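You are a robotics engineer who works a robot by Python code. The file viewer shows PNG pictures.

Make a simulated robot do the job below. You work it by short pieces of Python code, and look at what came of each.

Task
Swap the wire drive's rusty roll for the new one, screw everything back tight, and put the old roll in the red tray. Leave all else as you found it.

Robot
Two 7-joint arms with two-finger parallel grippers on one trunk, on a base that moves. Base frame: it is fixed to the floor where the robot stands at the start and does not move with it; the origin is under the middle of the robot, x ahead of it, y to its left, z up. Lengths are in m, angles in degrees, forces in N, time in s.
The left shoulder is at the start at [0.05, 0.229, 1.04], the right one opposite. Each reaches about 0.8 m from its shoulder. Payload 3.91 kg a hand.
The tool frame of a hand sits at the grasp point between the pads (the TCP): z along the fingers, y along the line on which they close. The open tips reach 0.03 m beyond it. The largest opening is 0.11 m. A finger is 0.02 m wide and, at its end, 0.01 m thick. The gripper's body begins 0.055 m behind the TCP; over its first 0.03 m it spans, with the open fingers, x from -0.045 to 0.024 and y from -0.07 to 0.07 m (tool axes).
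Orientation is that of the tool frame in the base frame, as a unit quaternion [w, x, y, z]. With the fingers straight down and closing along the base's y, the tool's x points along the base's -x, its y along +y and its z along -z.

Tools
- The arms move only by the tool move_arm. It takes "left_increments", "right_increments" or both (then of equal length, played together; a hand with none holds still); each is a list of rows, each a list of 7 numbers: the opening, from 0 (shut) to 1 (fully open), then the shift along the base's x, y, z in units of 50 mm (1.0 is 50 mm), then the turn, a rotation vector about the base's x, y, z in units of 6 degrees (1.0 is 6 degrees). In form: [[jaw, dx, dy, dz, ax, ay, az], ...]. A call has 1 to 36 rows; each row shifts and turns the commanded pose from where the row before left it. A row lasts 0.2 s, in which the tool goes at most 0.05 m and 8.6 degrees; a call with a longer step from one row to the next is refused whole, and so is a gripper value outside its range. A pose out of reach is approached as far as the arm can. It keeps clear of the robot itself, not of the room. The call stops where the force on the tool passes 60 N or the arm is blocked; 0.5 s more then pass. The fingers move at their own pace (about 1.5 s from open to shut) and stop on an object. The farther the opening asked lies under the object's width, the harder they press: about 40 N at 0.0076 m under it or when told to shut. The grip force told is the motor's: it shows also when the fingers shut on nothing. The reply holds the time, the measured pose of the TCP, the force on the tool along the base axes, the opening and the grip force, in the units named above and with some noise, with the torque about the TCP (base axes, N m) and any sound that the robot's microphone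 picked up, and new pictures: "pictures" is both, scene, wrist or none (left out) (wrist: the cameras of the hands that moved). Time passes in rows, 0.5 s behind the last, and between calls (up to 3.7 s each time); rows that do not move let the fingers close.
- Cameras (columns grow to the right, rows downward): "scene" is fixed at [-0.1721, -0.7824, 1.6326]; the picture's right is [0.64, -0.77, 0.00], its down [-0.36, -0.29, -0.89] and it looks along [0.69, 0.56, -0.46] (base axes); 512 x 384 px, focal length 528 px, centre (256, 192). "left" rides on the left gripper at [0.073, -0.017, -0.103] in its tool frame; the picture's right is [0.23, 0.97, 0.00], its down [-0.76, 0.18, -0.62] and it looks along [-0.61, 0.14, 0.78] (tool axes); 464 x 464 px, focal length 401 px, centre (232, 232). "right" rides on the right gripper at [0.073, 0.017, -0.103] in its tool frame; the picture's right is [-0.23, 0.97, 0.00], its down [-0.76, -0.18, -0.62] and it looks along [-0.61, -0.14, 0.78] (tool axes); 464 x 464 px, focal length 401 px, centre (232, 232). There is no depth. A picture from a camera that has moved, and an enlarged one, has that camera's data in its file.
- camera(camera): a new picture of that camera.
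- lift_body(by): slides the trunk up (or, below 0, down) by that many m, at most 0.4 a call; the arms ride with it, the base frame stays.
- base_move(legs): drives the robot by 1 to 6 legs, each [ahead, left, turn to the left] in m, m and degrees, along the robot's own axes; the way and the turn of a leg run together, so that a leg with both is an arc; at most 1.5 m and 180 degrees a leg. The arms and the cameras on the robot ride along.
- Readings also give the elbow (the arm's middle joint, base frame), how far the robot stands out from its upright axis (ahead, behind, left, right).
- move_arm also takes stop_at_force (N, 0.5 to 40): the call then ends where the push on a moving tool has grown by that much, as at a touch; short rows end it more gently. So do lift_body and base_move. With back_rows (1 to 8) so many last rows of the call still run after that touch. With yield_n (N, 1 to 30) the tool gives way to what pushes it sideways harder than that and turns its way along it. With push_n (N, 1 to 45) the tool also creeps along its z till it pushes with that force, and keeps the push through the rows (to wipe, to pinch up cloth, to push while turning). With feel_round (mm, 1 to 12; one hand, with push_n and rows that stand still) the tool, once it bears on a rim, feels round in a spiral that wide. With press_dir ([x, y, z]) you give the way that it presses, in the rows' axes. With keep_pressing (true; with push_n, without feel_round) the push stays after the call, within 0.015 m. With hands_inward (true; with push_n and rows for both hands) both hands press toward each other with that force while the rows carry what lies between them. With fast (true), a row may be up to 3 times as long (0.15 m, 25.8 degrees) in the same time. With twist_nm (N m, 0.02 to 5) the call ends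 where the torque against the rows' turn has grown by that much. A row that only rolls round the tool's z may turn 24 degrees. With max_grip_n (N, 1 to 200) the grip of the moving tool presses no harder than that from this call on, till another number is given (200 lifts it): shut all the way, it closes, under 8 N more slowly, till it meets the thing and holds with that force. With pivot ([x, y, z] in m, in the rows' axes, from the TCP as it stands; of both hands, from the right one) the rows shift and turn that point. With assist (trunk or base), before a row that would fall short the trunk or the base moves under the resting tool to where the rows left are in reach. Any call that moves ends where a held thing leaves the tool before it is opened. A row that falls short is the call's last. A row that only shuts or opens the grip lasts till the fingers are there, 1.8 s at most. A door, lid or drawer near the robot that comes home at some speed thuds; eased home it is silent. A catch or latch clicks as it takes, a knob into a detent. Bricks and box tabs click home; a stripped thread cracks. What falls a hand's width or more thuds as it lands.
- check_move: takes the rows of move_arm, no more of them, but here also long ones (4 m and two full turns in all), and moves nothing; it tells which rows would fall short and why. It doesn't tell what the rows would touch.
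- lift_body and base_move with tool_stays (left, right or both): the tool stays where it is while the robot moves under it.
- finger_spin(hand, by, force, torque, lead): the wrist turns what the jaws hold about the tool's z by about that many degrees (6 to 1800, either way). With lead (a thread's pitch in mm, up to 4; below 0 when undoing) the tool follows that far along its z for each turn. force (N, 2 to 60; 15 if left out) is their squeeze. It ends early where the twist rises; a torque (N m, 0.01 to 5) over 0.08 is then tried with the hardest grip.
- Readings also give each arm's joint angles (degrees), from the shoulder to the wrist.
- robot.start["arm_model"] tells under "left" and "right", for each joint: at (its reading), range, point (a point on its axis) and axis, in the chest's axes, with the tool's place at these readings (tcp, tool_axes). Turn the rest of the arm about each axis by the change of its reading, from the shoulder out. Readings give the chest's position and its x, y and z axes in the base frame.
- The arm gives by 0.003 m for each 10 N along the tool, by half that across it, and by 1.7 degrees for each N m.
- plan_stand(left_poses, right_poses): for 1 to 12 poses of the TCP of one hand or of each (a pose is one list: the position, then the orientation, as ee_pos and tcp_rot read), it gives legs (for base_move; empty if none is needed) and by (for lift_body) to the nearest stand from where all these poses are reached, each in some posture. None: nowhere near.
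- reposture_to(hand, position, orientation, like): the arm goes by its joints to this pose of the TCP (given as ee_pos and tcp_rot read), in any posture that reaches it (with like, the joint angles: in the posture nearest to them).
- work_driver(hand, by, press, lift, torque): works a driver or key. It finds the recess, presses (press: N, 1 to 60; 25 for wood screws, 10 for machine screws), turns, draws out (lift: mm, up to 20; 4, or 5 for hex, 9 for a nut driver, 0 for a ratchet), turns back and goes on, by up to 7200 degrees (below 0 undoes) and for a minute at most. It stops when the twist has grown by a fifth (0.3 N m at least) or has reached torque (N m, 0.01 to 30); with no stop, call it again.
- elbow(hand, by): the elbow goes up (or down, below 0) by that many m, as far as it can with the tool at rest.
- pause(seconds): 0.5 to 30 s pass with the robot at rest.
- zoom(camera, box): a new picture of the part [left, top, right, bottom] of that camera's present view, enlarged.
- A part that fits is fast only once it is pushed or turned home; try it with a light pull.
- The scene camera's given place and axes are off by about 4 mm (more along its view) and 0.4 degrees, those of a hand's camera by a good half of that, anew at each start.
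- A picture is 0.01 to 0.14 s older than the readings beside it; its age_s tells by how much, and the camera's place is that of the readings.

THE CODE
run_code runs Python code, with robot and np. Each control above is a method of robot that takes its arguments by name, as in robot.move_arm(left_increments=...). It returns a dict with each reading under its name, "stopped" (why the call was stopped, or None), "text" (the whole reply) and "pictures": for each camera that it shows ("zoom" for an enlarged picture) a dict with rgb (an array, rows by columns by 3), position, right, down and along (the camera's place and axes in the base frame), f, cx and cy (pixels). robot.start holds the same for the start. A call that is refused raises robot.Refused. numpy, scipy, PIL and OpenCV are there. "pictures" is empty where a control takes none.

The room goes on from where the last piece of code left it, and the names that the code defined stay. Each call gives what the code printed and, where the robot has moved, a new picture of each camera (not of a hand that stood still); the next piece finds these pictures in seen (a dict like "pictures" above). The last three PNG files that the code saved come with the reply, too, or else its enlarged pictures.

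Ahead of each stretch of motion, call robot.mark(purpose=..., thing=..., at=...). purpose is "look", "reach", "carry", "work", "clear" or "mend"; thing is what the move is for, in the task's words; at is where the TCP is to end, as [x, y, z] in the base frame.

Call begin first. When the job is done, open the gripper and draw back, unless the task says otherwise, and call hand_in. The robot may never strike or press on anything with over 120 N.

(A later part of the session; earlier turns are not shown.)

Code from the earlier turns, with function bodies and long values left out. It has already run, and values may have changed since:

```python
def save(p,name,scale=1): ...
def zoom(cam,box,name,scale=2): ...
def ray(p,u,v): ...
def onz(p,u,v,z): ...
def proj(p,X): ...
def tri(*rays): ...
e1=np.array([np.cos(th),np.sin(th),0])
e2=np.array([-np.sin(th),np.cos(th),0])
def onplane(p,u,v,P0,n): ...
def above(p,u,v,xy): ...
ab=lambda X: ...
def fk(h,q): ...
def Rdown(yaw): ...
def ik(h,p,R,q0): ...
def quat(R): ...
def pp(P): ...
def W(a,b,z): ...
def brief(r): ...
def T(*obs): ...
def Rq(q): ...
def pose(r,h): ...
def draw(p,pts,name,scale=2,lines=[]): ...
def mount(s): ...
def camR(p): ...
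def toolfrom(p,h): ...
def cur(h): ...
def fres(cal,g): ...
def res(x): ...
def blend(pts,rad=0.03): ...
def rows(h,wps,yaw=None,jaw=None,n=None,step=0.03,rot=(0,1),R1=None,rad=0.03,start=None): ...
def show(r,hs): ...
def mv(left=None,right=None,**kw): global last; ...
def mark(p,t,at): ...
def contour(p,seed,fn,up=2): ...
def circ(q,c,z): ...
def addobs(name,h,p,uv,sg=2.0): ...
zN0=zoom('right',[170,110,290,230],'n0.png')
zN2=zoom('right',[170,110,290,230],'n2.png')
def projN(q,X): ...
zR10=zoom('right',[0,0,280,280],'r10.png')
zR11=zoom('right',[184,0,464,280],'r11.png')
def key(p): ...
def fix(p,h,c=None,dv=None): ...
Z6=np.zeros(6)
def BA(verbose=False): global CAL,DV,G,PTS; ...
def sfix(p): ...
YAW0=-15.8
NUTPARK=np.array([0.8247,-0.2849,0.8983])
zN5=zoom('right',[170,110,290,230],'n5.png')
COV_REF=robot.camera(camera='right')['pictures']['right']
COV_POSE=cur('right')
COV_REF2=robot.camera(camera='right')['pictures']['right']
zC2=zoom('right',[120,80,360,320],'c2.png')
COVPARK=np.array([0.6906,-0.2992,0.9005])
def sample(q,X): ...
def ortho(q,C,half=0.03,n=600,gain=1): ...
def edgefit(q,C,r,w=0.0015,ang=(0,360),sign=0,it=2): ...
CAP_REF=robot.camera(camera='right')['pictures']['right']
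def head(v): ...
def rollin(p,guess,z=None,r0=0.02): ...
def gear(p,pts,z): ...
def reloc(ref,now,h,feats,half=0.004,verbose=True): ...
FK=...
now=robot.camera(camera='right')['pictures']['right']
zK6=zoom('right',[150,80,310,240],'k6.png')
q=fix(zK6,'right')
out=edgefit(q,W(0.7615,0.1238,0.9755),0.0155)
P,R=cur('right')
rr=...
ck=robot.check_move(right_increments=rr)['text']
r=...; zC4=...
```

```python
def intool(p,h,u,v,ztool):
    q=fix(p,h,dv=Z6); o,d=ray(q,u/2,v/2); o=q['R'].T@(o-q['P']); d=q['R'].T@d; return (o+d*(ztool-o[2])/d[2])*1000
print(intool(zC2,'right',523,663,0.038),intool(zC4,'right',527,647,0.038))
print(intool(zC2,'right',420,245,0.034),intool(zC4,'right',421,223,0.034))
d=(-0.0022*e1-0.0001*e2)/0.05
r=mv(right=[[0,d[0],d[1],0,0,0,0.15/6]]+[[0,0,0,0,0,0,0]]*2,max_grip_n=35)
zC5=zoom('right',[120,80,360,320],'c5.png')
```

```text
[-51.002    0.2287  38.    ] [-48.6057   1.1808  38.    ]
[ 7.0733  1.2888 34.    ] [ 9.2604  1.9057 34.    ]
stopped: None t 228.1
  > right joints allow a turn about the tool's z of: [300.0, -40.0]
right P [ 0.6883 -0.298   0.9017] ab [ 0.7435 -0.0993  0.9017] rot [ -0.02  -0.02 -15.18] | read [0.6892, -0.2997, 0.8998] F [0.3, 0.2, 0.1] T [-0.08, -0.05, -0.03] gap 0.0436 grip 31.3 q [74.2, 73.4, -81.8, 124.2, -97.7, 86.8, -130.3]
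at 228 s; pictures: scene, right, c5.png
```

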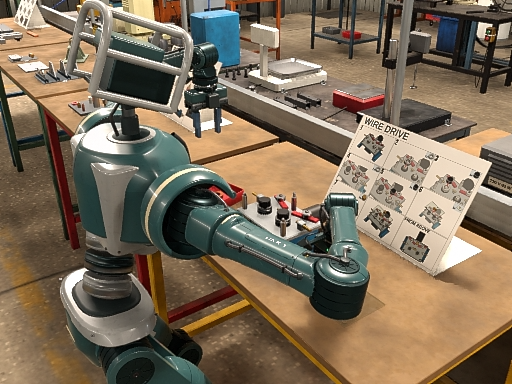

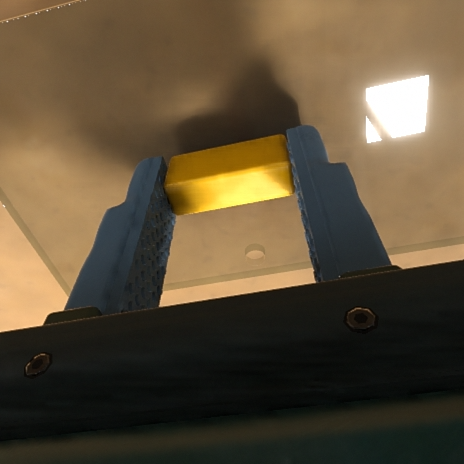

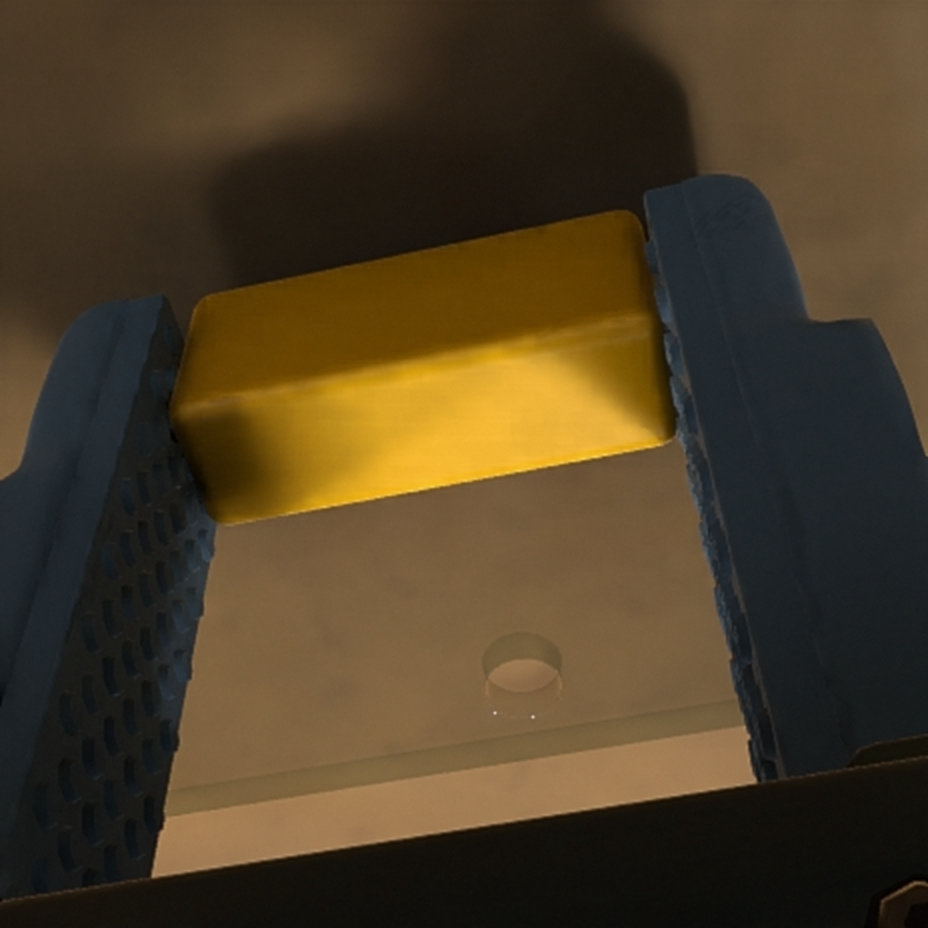

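```python
P,R=cur('right'); P=np.array([0.6892,-0.2988,0.9008]); HOVC=np.array([0.7922,-0.0552,1.0365])
rr=rows('right',[np.r_[P[:2],1.06],np.r_[HOVC[:2],1.055],HOVC],R1=Rdown(-15.3),rad=0.025,step=0.032,start=(P,R))
ck=robot.check_move(right_increments=rr)['text']; print(ck,len(rr))
FC=[(257,269,0.991),(209,136,0.953),(211,146,0.953),(257,127,0.953),(258,137,0.953),(91,167,0.953),(36,196,0.958),(24,168,0.958),(67,194,0.958),(425,177,0.943),(419,201,0.943),(434,217,0.936),(396,100,0.953),(429,113,0.958),(432,83,0.958)]
if ck.startswith('every'):
    mark('carry','clear cover',COV_POSE[0])
    r=mv(right=rr)
    now=robot.camera(camera='right')['pictures']['right']; qr,qn=reloc(COV_REF,now,'right',FC)
    reloc(COV_REF,COV_REF2,'right',FC)
    zC6s=zoom('right',[215,195,315,295],'c6s.png'); zC6p=zoom('scene',[265,205,305,235],'c6p.png'); zC6l=zoom('left',[160,225,240,305],'c6l.png')
```

```text
every row is in reach 19
stopped: None t 232.2
  > right joints allow a turn about the tool's z of: [310.0, -70.0]
right P [ 0.7913 -0.055   1.0378] ab [0.7764 0.1625 1.0378] rot [ -0.     0.03 -15.2 ] | read [0.7917, -0.0552, 1.0372] F [-0.7, -0.6, -1.8] T [0.02, -0.01, -0.02] gap 0.0436 grip 31.3 q [99.1, 23.0, -83.2, 106.2, -79.0, 97.6, -96.7]
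ncc [0.95, 0.99, 0.36, 0.99, 0.27, 0.99, 1.0, 0.98, 0.89, 0.99, 0.98, 0.7, 0.82, 0.98, 0.99] res [-0.3  0.6 -0.8 -0.3  0.  -0.  -0.2 -0.6 -0.   0.   0.3 -0.1 -0.7  1.2
 -0.2  0.2  6.5 -2.  -0.6  0.4  0.7 -2.1 -0.   0.   9.   0.2 -0.9 -0.2
  0.2  0.8 -0.5 -0.3  0.3  0.5  0.8 -0.2] dv [-0.65 -0.32  0.33  0.1   0.16 -0.04] sd [0.27 0.23 0.15 0.13 0.18 0.06]
to ref: mm [  1.74   0.22 -21.77] deg [ 0.28 -0.24 -0.2 ]
ncc [0.94, 0.99, 0.35, 0.99, 0.27, 0.99, 0.99, 0.98, 0.89, 0.99, 0.99, 0.7, 0.88, 0.99, 1.0] res [-0.1  1.  -0.7  0.3  0.  -0.  -1.  -0.3 -0.   0.   0.5 -0.4 -1.   1.2
 -0.  -0.1  7.2 -1.8 -0.3  0.4  0.5 -1.5  0.   0.   9.4 -0.4 -0.4 -0.
 -0.2  0.7 -0.1 -0.7  0.6  0.7  0.3  0.3] dv [-0.08 -0.87  0.7   0.14  0.07  0.05] sd [0.23 0.24 0.15 0.13 0.16 0.06]
to ref: mm [  1.45   0.73 -20.94] deg [-0.05 -0.08  0.02]
at 232 s; pictures: scene, right, c6s.png, c6p.png, c6l.png
```

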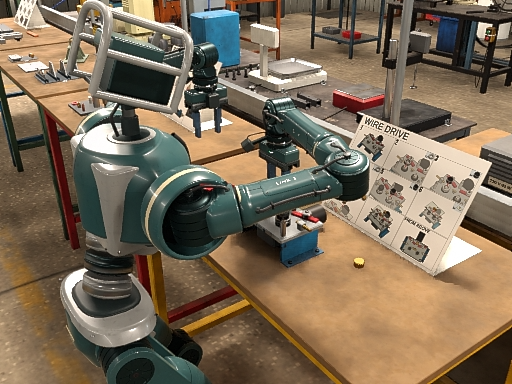

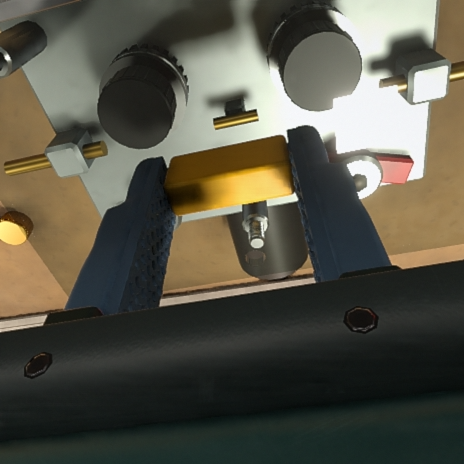

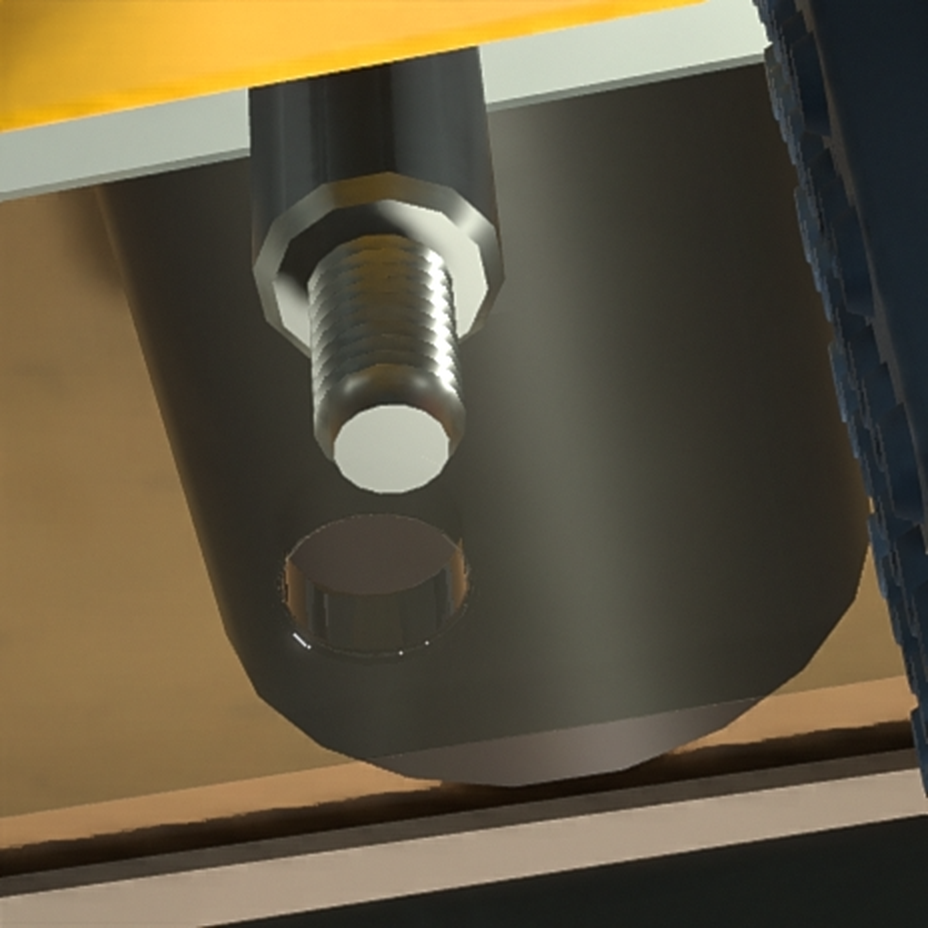

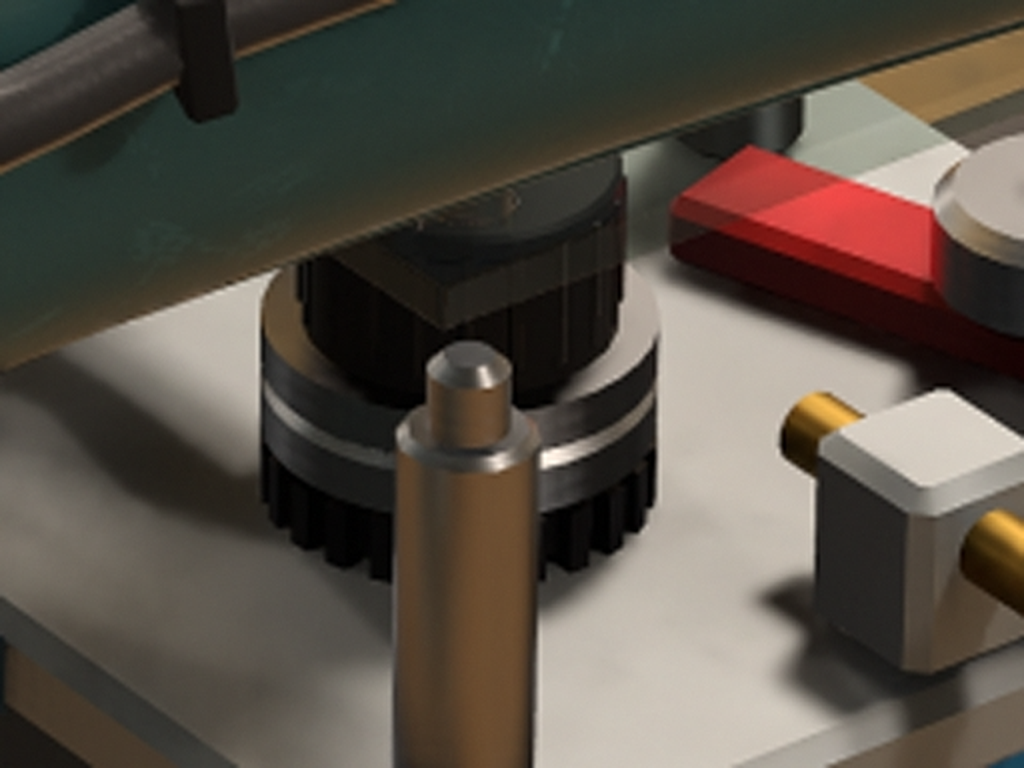

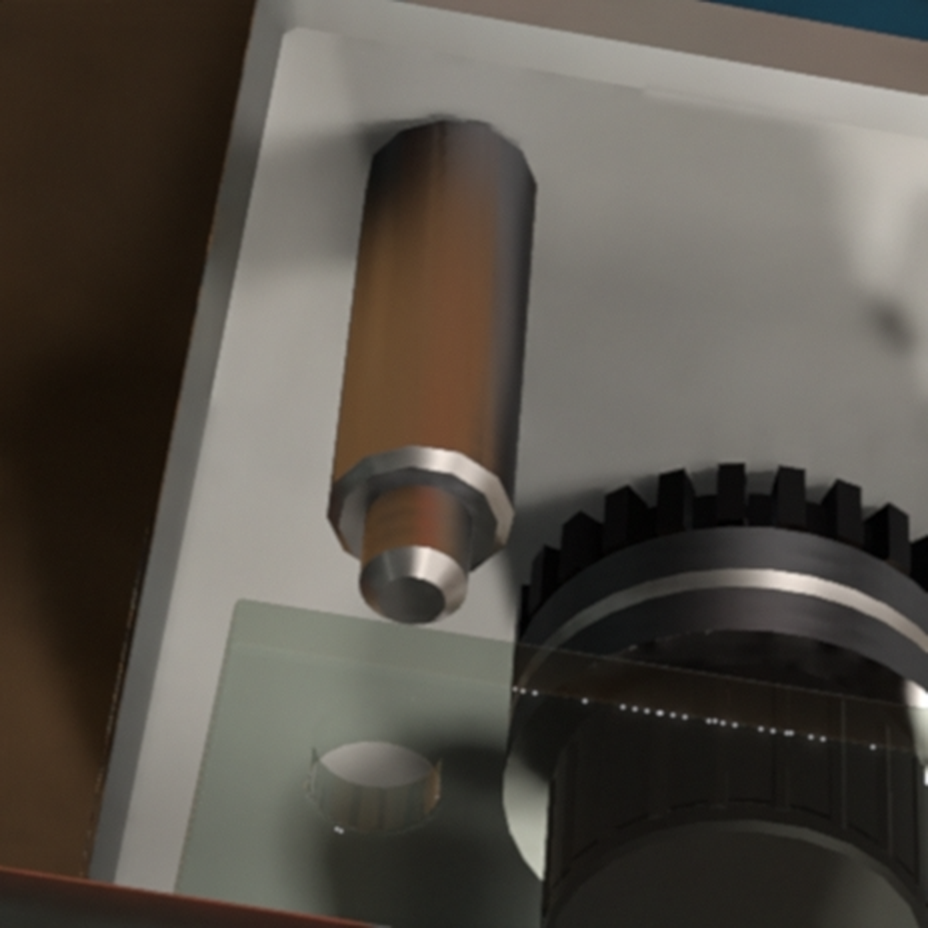

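```python
rr=[[0,0.0008/0.05,0.00005/0.05,-0.002/0.05,0,0,0]]*2+[[0,0,0,-0.0015/0.05,0,0,0]]*15
r=mv(right=rr,stop_at_force=8)
now=robot.camera(camera='right')['pictures']['right']; qr,qn=reloc(COV_REF,now,'right',FC,verbose=False)
zC7s=zoom('right',[215,215,295,295],'c7s.png'); zC7p=zoom('scene',[265,205,305,235],'c7p.png'); zC7l=zoom('left',[160,225,240,305],'c7l.png')
```

```text
stopped: stopped in row 17 (right hand): the force on the tool changed by as much as was asked; the commanded pose now lies on the row's line, as far along as the tool got t 236.2
  > right joints allow a turn about the tool's z of: [310.0, -70.0]
  > stopped in row 17 (right hand): the force on the tool changed by as much as was asked; the commanded pose now lies on the row's line, as far along as the tool got
right P [ 0.7921 -0.0539  1.0172] ab [0.7769 0.1638 1.0172] rot [ -0.06   0.02 -15.22] | read [0.7931, -0.0556, 1.0153] F [1.0, 0.6, 1.8] T [-0.07, 0.13, 0.02] gap 0.0436 grip 30.8 q [96.9, 23.2, -84.7, 106.8, -81.5, 95.8, -96.7]
to ref: mm [ 0.06 -0.22 -0.49] deg [ 0.47 -0.02 -0.21]
at 236 s; pictures: scene, right, c7s.png, c7p.png, c7l.png
```

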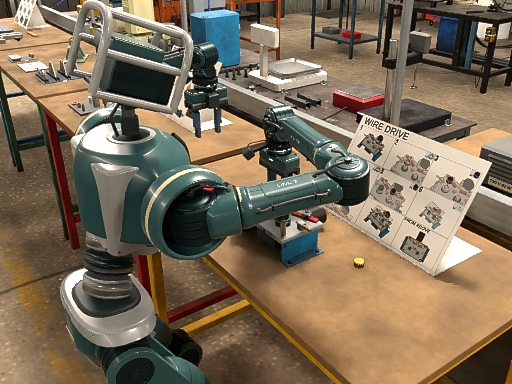

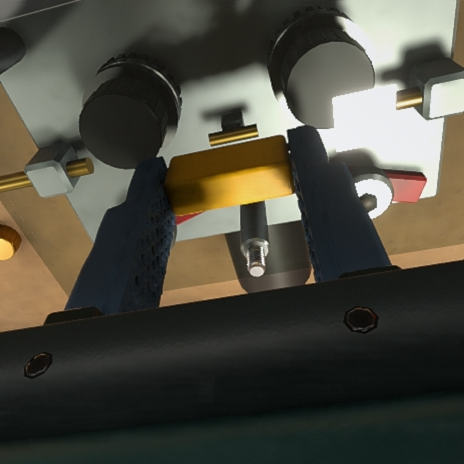

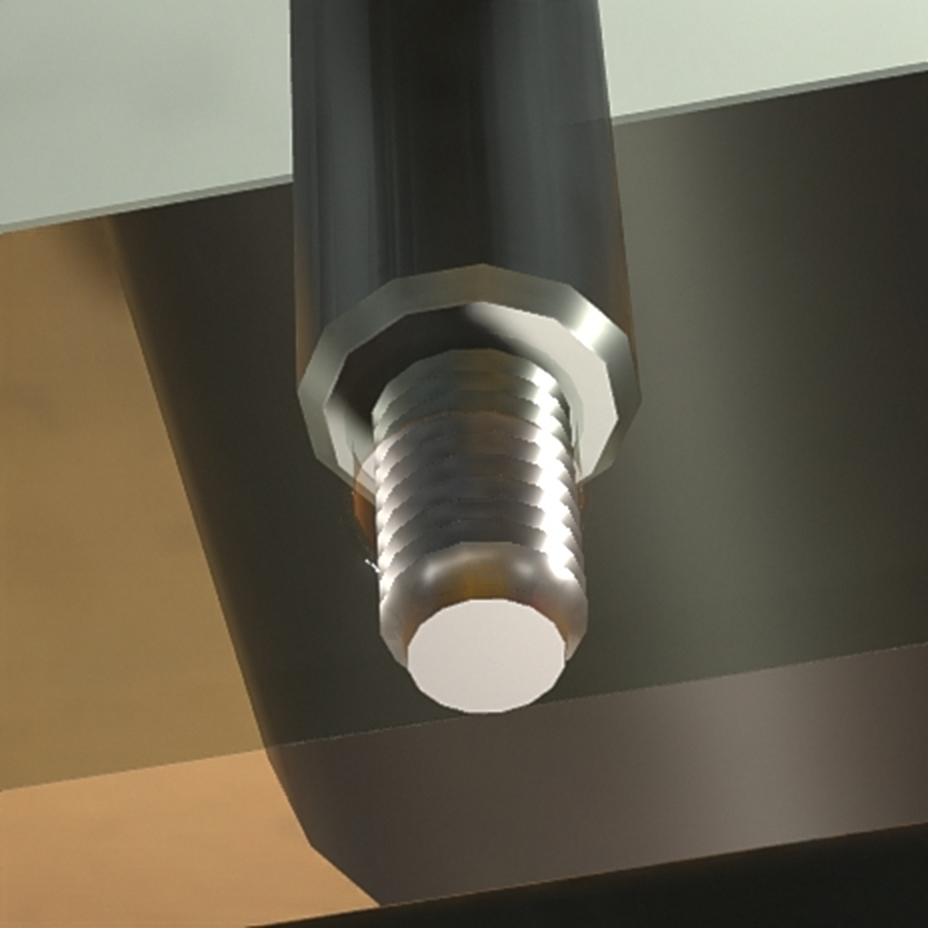

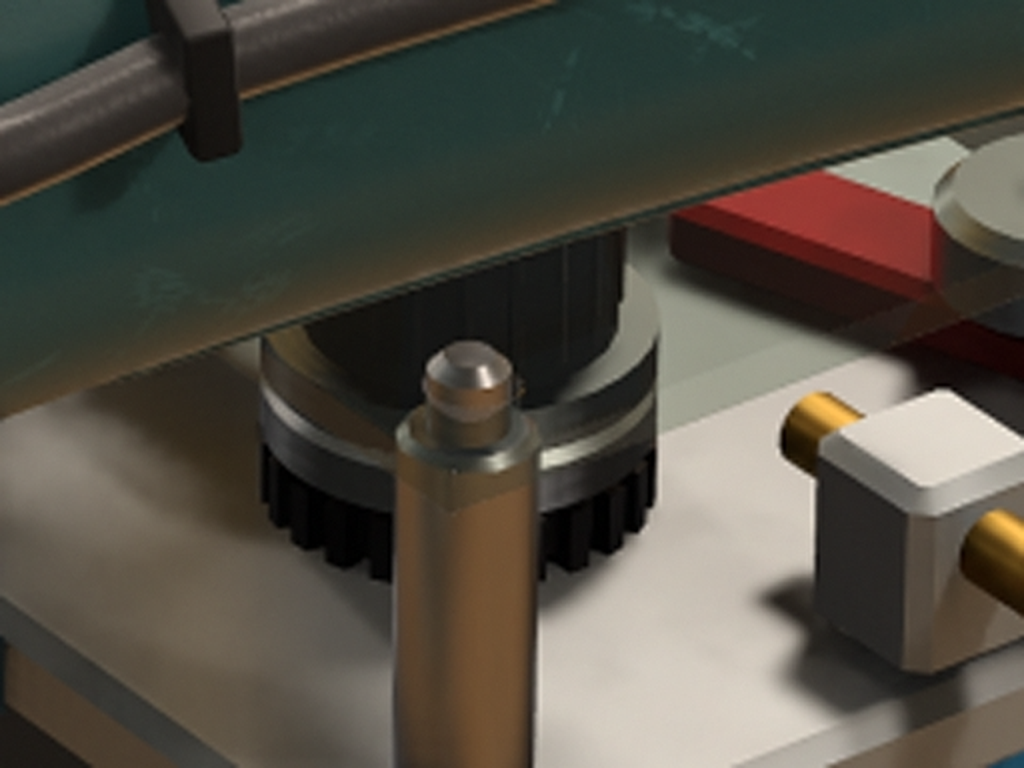

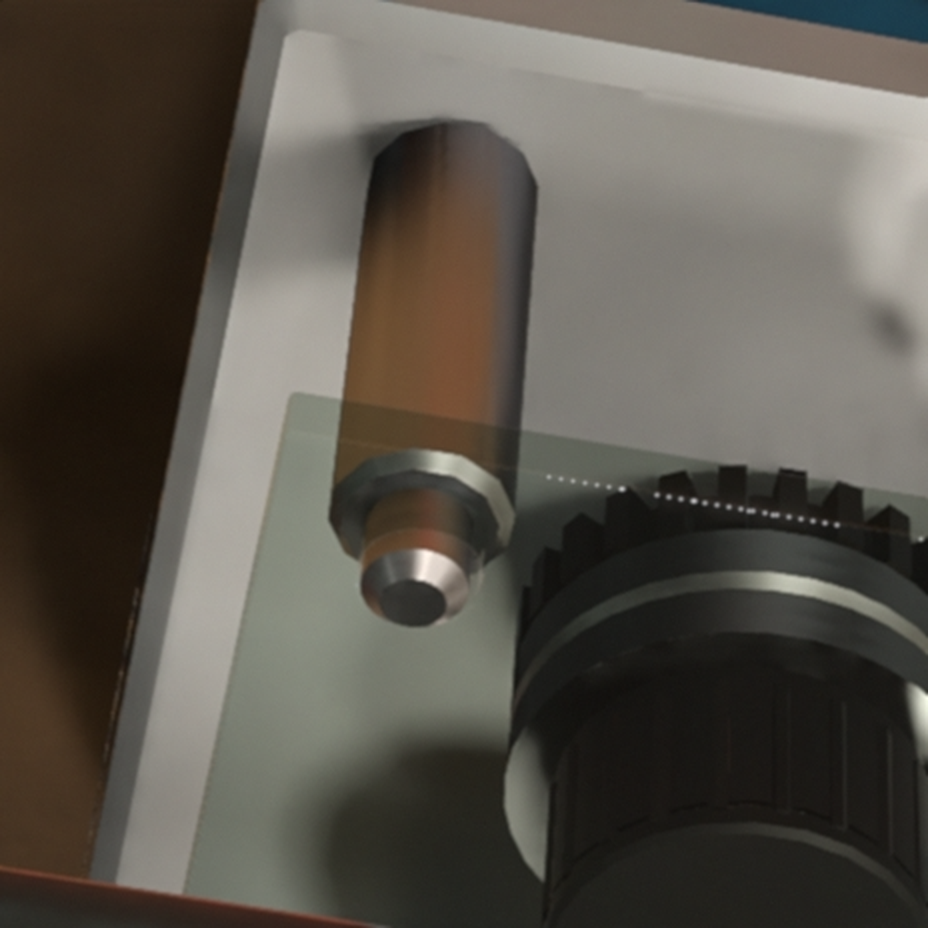

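```python
mark('clear','clear cover',COV_POSE[0]+[0,0,0.04])
r=mv(right=[[0.056/0.11,0,0,0,0,0,0]])
zC8s=zoom('right',[215,215,295,295],'c8s.png')
P,R=cur('right'); P=np.array([0.7926,-0.055,1.0165])
rr=rows('right',[np.r_[P[:2],1.07],np.r_[NUTPARK[:2],1.055],NUTPARK+[0,0,0.03],NUTPARK],yaw=YAW0,rad=0.025,step=0.034,start=(P,R))
for x in rr[4:]: x[0]=0.042/0.11
ck=robot.check_move(right_increments=rr)['text']; print(ck,len(rr))
if ck.startswith('every'):
    mark('reach','brass cover nut',NUTPARK)
    r=mv(right=rr)
    zN6=zoom('right',[170,110,290,230],'n6.png')
    def nutin(p,ztool=0.0225):
        q=fix(p,'right',dv=Z6); C,rad,uv,e,n=edgefit(q,q['P']+q['R']@[0,0,ztool],0.0124,w=0.003,sign=-1,it=3)
        o=q['position']; C2=o+(C-o)*0.01247/rad
        print('r',round(rad*1000,2),'tool',(q['R'].T@(C-q['P'])*1000).round(2),'| by size',(q['R'].T@(C2-q['P'])*1000).round(2),uv,round(e,3)); return q,C,C2
    nutin(zN5); nutin(zN6); nutin(zN2); nutin(zN0)
```

```text
stopped: None t 236.7
  > right joints allow a turn about the tool's z of: [310.0, -70.0]
right P [ 0.7931 -0.0555  1.0168] ab [0.7782 0.1625 1.0168] rot [ -0.14  -0.01 -15.22] | read [0.7946, -0.0562, 1.0157] F [1.2, -0.2, 0.8] T [0.0, -0.02, -0.01] gap 0.0565 grip 0.1 q [96.9, 23.2, -84.7, 106.7, -81.6, 95.9, -96.9]
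every row is in reach 18
stopped: None t 240.7
  > right joints allow a turn about the tool's z of: [300.0, -30.0]
right P [ 0.8258 -0.284   0.8964] ab [ 0.8719 -0.0484  0.8964] rot [  0.01   0.02 -15.63] | read [0.8254, -0.2853, 0.8961] F [0.2, 0.4, 0.1] T [-0.01, -0.04, 0.01] gap 0.0427 grip 0.0 q [82.1, 49.6, -88.1, 95.8, -95.5, 86.4, -134.3]
r 12.44 tool [ 0.2   0.17 22.5 ] | by size [ 0.01  0.13 22.82] [462.0959 507.6546] 0.034
r 12.64 tool [-0.05 -1.13 22.5 ] | by size [ 0.94 -0.87 20.78] [436.1175 517.6647] 0.033
r 12.41 tool [ 1.35  0.14 22.49] | by size [ 1.03  0.06 23.05] [455.5824 486.6696] 0.039
r 12.49 tool [-0.55 -0.01 22.5 ] | by size [-0.43  0.01 22.3 ] [461.8813 521.9603] 0.04
at 241 s; pictures: scene, right, c8s.png, n6.png
```

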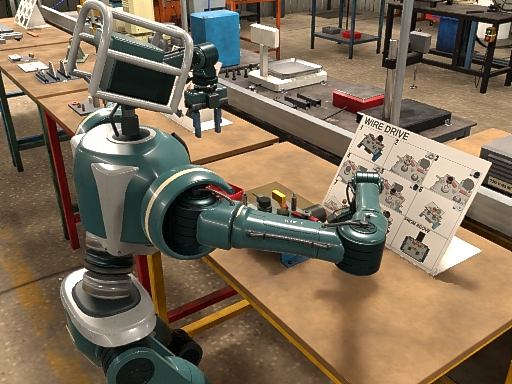

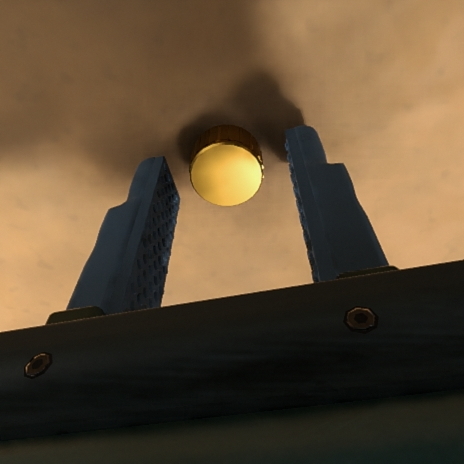

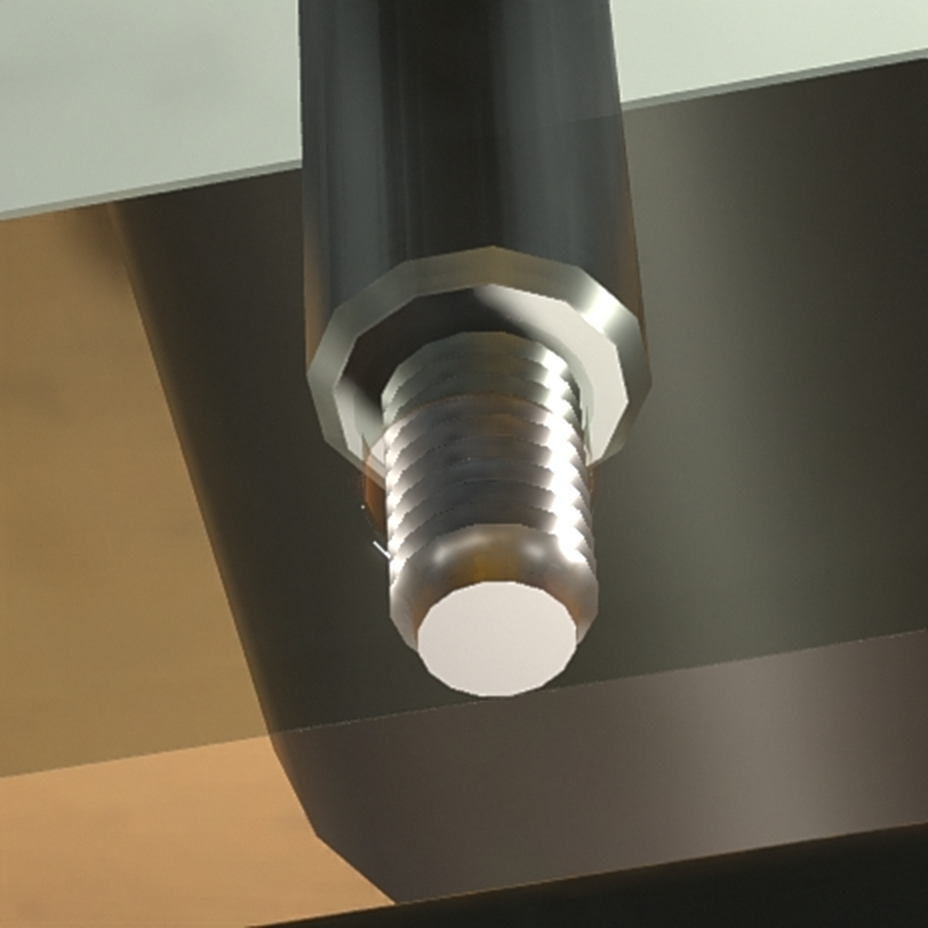

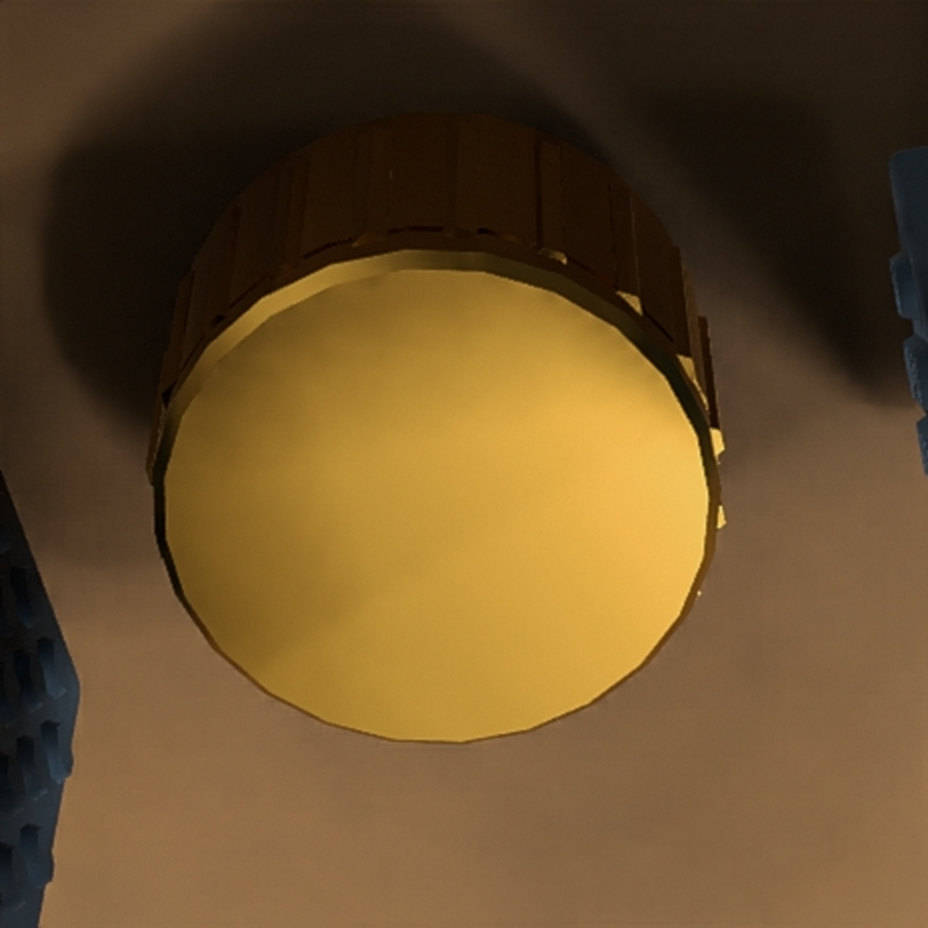

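```python
d=(-0.0008*e1-0.0008*e2)/0.05
r=mv(right=[[0,d[0],d[1],0,0,0,0]]+[[0,0,0,0,0,0,0]]*2,max_grip_n=20)
zN7=robot.zoom(camera='right',box=[170,110,290,230])['pictures']['zoom']; nutin(zN7,0.0208)
P,R=cur('right'); P=(P+r['right_ee_pos'])/2; HOVN=np.array([0.8427,-0.0684,1.033])
rr=rows('right',[np.r_[P[:2],1.06],np.r_[HOVN[:2],1.06],HOVN],yaw=29.8,rad=0.025,step=0.033,start=(P,R),rot=(0.3,0.95))
ck=robot.check_move(right_increments=rr)['text']; print(ck,len(rr))
if ck.startswith('every') and r['right_finger_gap']>0.022:
    mark('carry','brass cover nut',[0.8427,-0.0684,1.021])
    r=mv(right=rr)
    zN8=zoom('right',[170,110,290,230],'n8.png'); nutin(zN8,0.0208)
    a=zoom('right',[0,0,280,280],'n9.png'); b=zoom('right',[184,0,464,280],'n10.png')
    FN1=[(376/2,157/2,0.958),(153/2,122/2,0.943),(714/2,264/2,0.943),(62/2,72/2,0.936),(870/2,362/2,0.943),(494/2,208/2,0.948)]
    FN2=[(104/2,264/2,0.943),(261/2,365/2,0.943),(525/2,691/2,0.943),(602/2,645/2,0.943),(477/2,589/2,0.958),(556/2,712/2,0.936),(737/2,385/2,0.953),(858/2,526/2,0.958)]
    reloc(zR10,a,'right',FN1); reloc(zR11,b,'right',FN2)
```

```text
stopped: None t 241.8
  > right joints allow a turn about the tool's z of: [300.0, -30.0]
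right P [ 0.825  -0.2855  0.8977] ab [ 0.8716 -0.0501  0.8977] rot [  0.06  -0.14 -15.58] | read [0.8248, -0.2847, 0.8969] F [0.1, -0.7, 0.8] T [-0.01, 0.01, 0.02] gap 0.0247 grip 19.0 q [82.2, 49.9, -88.0, 96.1, -95.5, 86.5, -134.3]
r 12.76 tool [ 0.58  0.31 20.8 ] | by size [ 2.22  0.72 17.97] [462.8981 518.9816] 0.091
every row is in reach 17
stopped: None t 245.6
  > right joints allow a turn about the tool's z of: [350.0, -20.0]
right P [ 0.8416 -0.0673  1.0341] ab [0.8282 0.1644 1.0341] rot [ 0.08  0.27 29.4 ] | read [0.842, -0.0675, 1.0343] F [0.1, 0.0, -1.3] T [-0.02, 0.0, 0.04] gap 0.0247 grip 18.2 q [96.1, 20.0, -81.9, 94.1, -83.2, 99.9, -150.5]
r 12.35 tool [ 0.08  0.19 20.8 ] | by size [-0.6   0.02 21.96] [462.8296 528.7349] 0.046
ncc [0.99, 1.0, 0.98, 1.0, 1.0, 0.99] res [ 0.1 -0.   0.  -0.  -0.   0.1 -0.  -0.1 -0.1  0.1  0.   0.   0.3 -0.4
 -0.1 -0.1 -0.1 -0.6] dv [ 0.39 -0.51 -0.08 -0.01 -0.02 -0.12] sd [0.24 0.17 0.22 0.11 0.15 0.06]
to ref: mm [ 0.32 -0.5  -6.63] deg [-0.29 -0.46  0.54]
ncc [0.98, 1.0, 0.99, 1.0, 0.96, 1.0, 0.99, 1.0] res [-0.1 -0.2  0.  -0.1  0.1  0.   0.1 -0.   0.2 -0.1  0.   0.1 -0.5  0.8
  0.2 -0.3  0.4 -0.5 -0.3  0.1 -0.1 -0.5] dv [ 0.48 -0.56 -0.41  0.03 -0.02 -0.1 ] sd [0.19 0.19 0.24 0.12 0.11 0.05]
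to ref: mm [ 0.23 -0.46 -6.3 ] deg [-0.33 -0.46  0.53]
at 246 s; pictures: scene, right, n8.png, n9.png, n10.png
```

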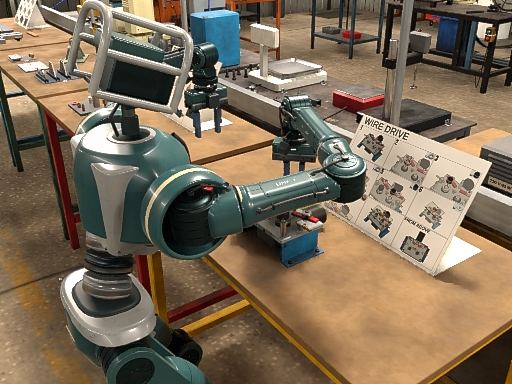

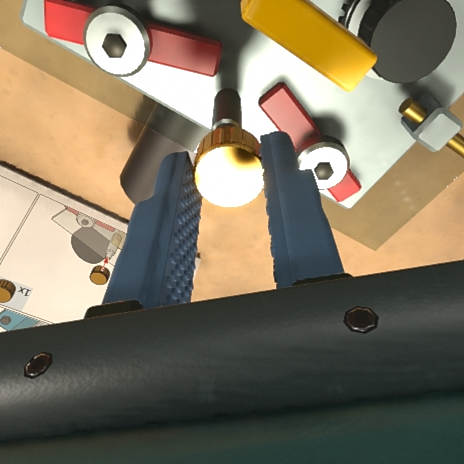

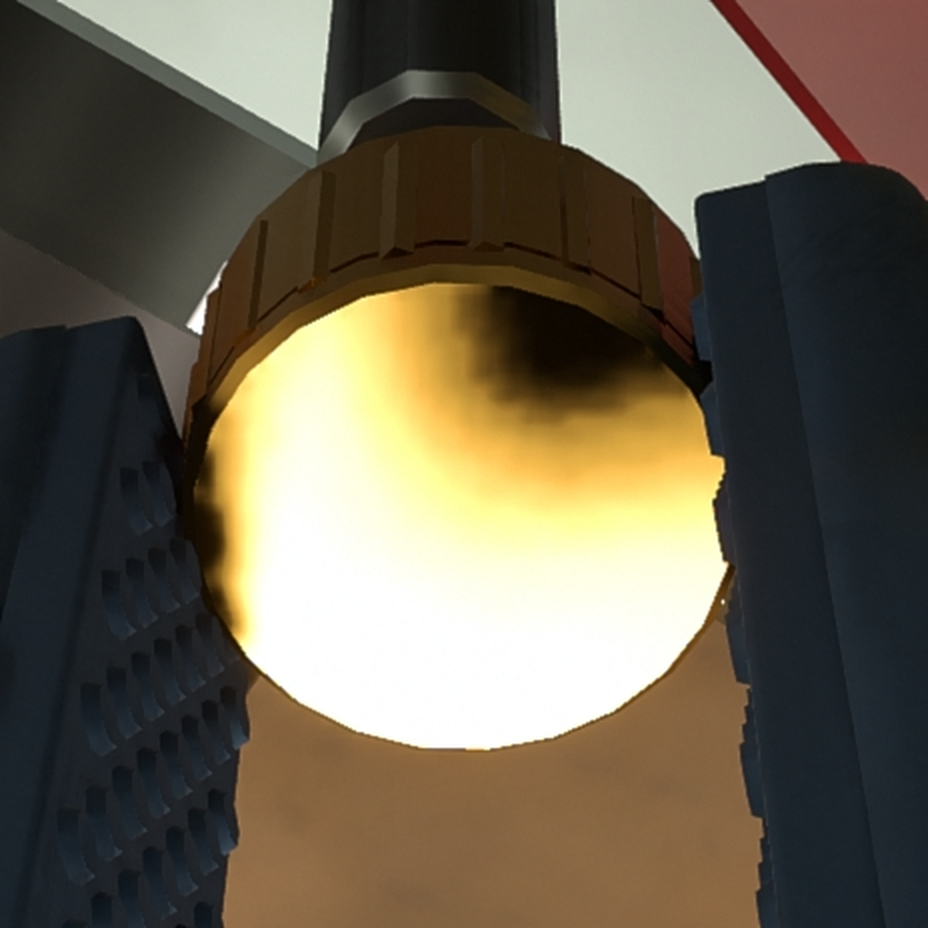

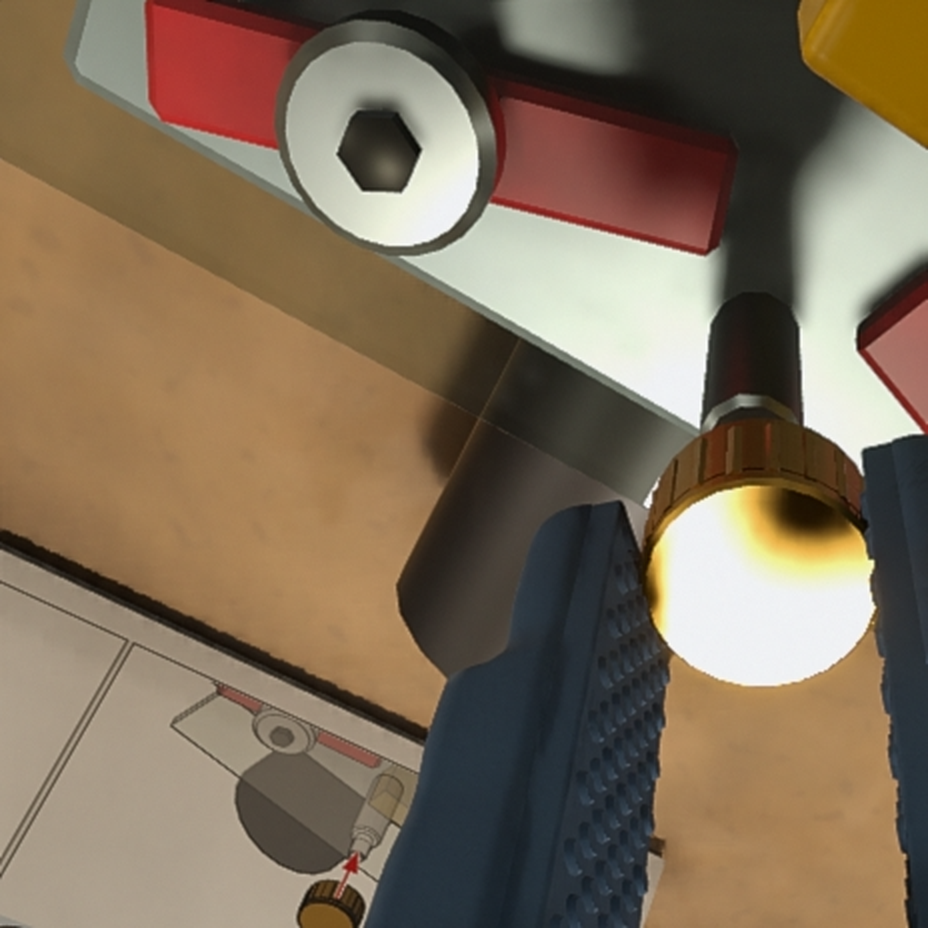

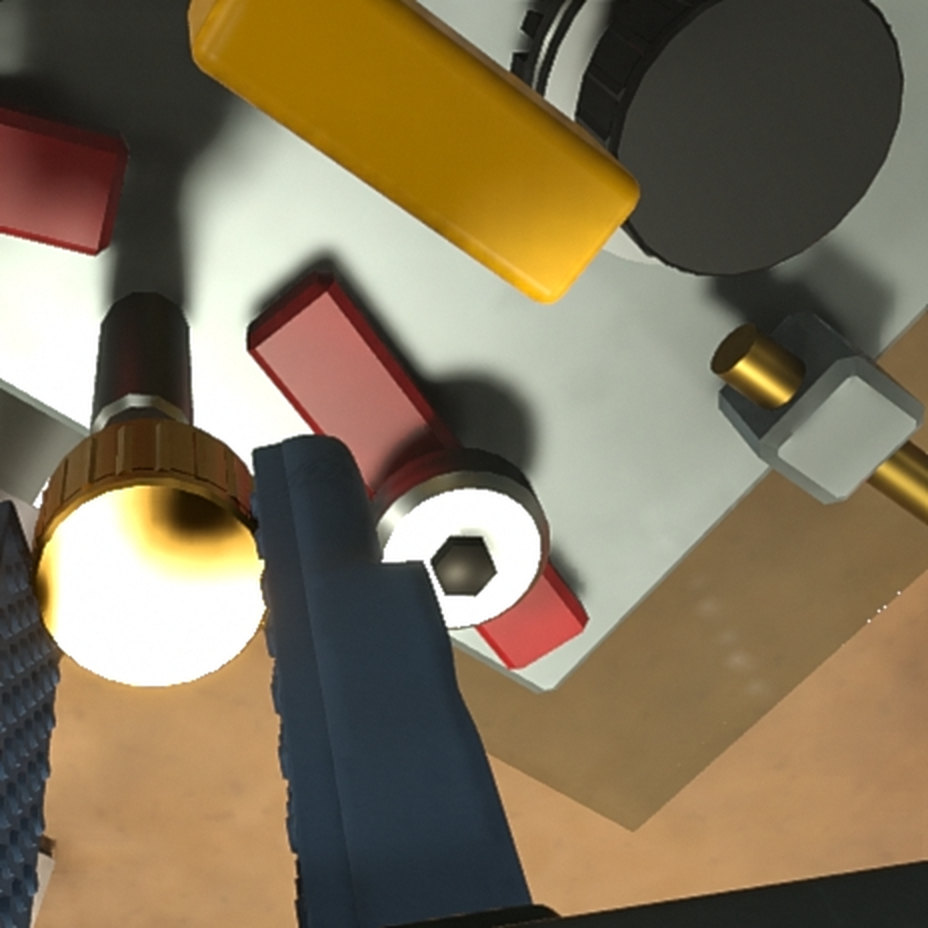

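```python
rr=[[0,0.00025/0.05,-0.00035/0.05,-0.002/0.05,0,-0.07/6,0]]*2+[[0,0,0,-0.0012/0.05,0,0,0]]*13
r=mv(right=rr,stop_at_force=6)
a=zoom('right',[0,0,280,280],'n9.png'); b=robot.zoom(camera='right',box=[184,0,464,280])['pictures']['zoom']
reloc(zR10,a,'right',FN1,verbose=False); reloc(zR11,b,'right',FN2,verbose=False)
```

```text
stopped: stopped in row 13 (right hand): the force on the tool changed by as much as was asked; the commanded pose now lies on the row's line, as far along as the tool got t 248.7
  > right joints allow a turn about the tool's z of: [350.0, -20.0]
  > stopped in row 13 (right hand): the force on the tool changed by as much as was asked; the commanded pose now lies on the row's line, as far along as the tool got
right P [ 0.8423 -0.0692  1.0217] ab [0.8293 0.1628 1.0217] rot [ 0.38 -0.07 29.43] | read [0.843, -0.0691, 1.0215] F [0.4, 3.3, 0.4] T [0.01, 0.01, -0.01] gap 0.0247 grip 18.2 q [94.8, 20.7, -82.4, 95.0, -84.4, 98.5, -150.8]
to ref: mm [-0.18  1.2   5.45] deg [-0.72 -0.23  0.45]
to ref: mm [-0.15  1.1   5.48] deg [-0.64 -0.25  0.48]
at 249 s; pictures: scene, right, n9.png
```

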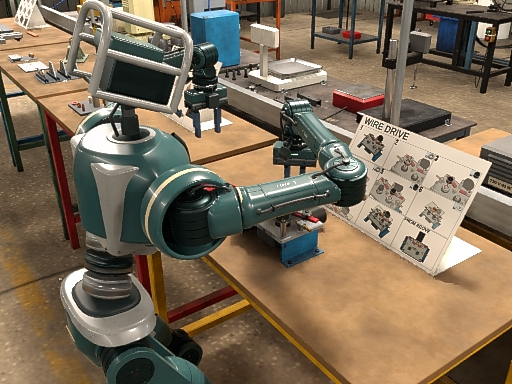

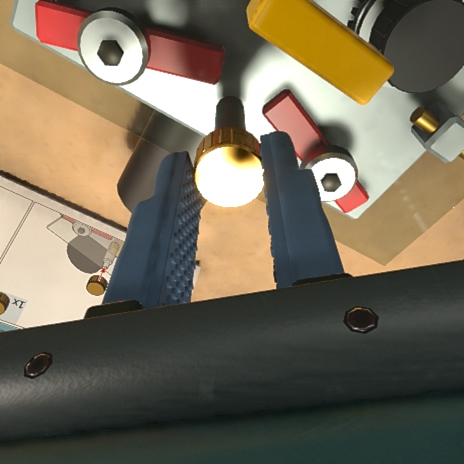

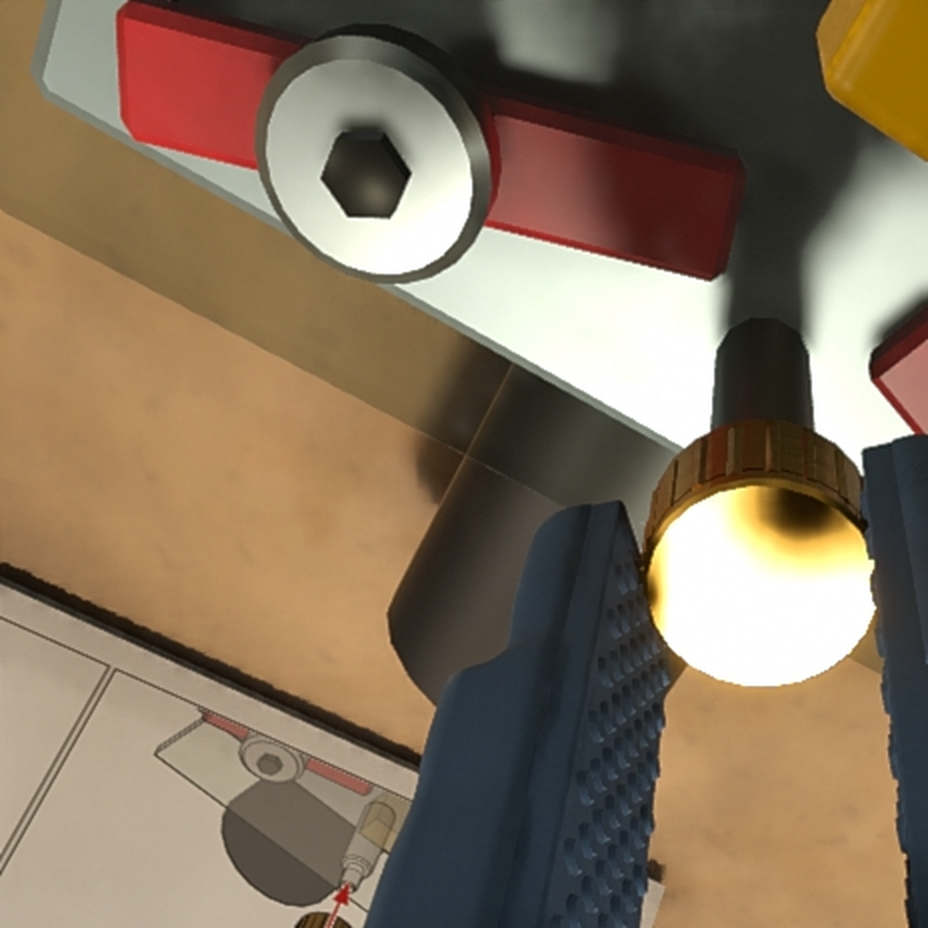

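```python
mark('work','brass cover nut',[0.8427,-0.0684,1.018])
r=mv(right=[[0,0,0.0008/0.05,-0.0003/0.05,-0.1/6,0,0]])
r=robot.finger_spin(hand='right',by=1500,force=20,torque=0.4,lead=1.0); last=r; show(r,['right'])
zN9=zoom('right',[170,110,290,230],'n11.png'); q,C,C2=nutin(zN9,0.0208); print(C,C2)
```

```text
stopped: None t 249.1
  > right joints allow a turn about the tool's z of: [350.0, -20.0]
right P [ 0.8423 -0.0691  1.0217] ab [0.8293 0.1628 1.0217] rot [ 0.32 -0.04 29.4 ] | read [0.843, -0.069, 1.0215] F [0.1, 1.3, 0.8] T [0.04, -0.01, -0.01] gap 0.0247 grip 19.1 q [94.8, 20.6, -82.4, 94.9, -84.4, 98.6, -150.7]
stopped: the twist at the wrist rose to the torque asked for t 298.1
  > fingers rolled: 1098.0
  > strokes: 9
  > stopped: the twist at the wrist rose to the torque asked for
right P [ 0.8441 -0.0677  1.018 ] ab [0.8306 0.1647 1.018 ] rot [  -0.3    -0.19 -112.34] | read [0.8434, -0.0679, 1.0184] F [0.0, -0.3, 0.0] T [0.03, 0.03, -0.03] gap 0.0387 grip 0.0 q [91.7, 19.7, -79.0, 94.6, -87.5, 101.7, -8.7]
r 12.65 tool [ 1.43  0.68 20.79] | by size [ 2.45  0.93 19.02] [466.5147 501.7517] 0.184
[ 0.8453 -0.0667  0.9972] [ 0.8459 -0.0658  0.999 ]
at 298 s; pictures: scene, right, n11.png
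```

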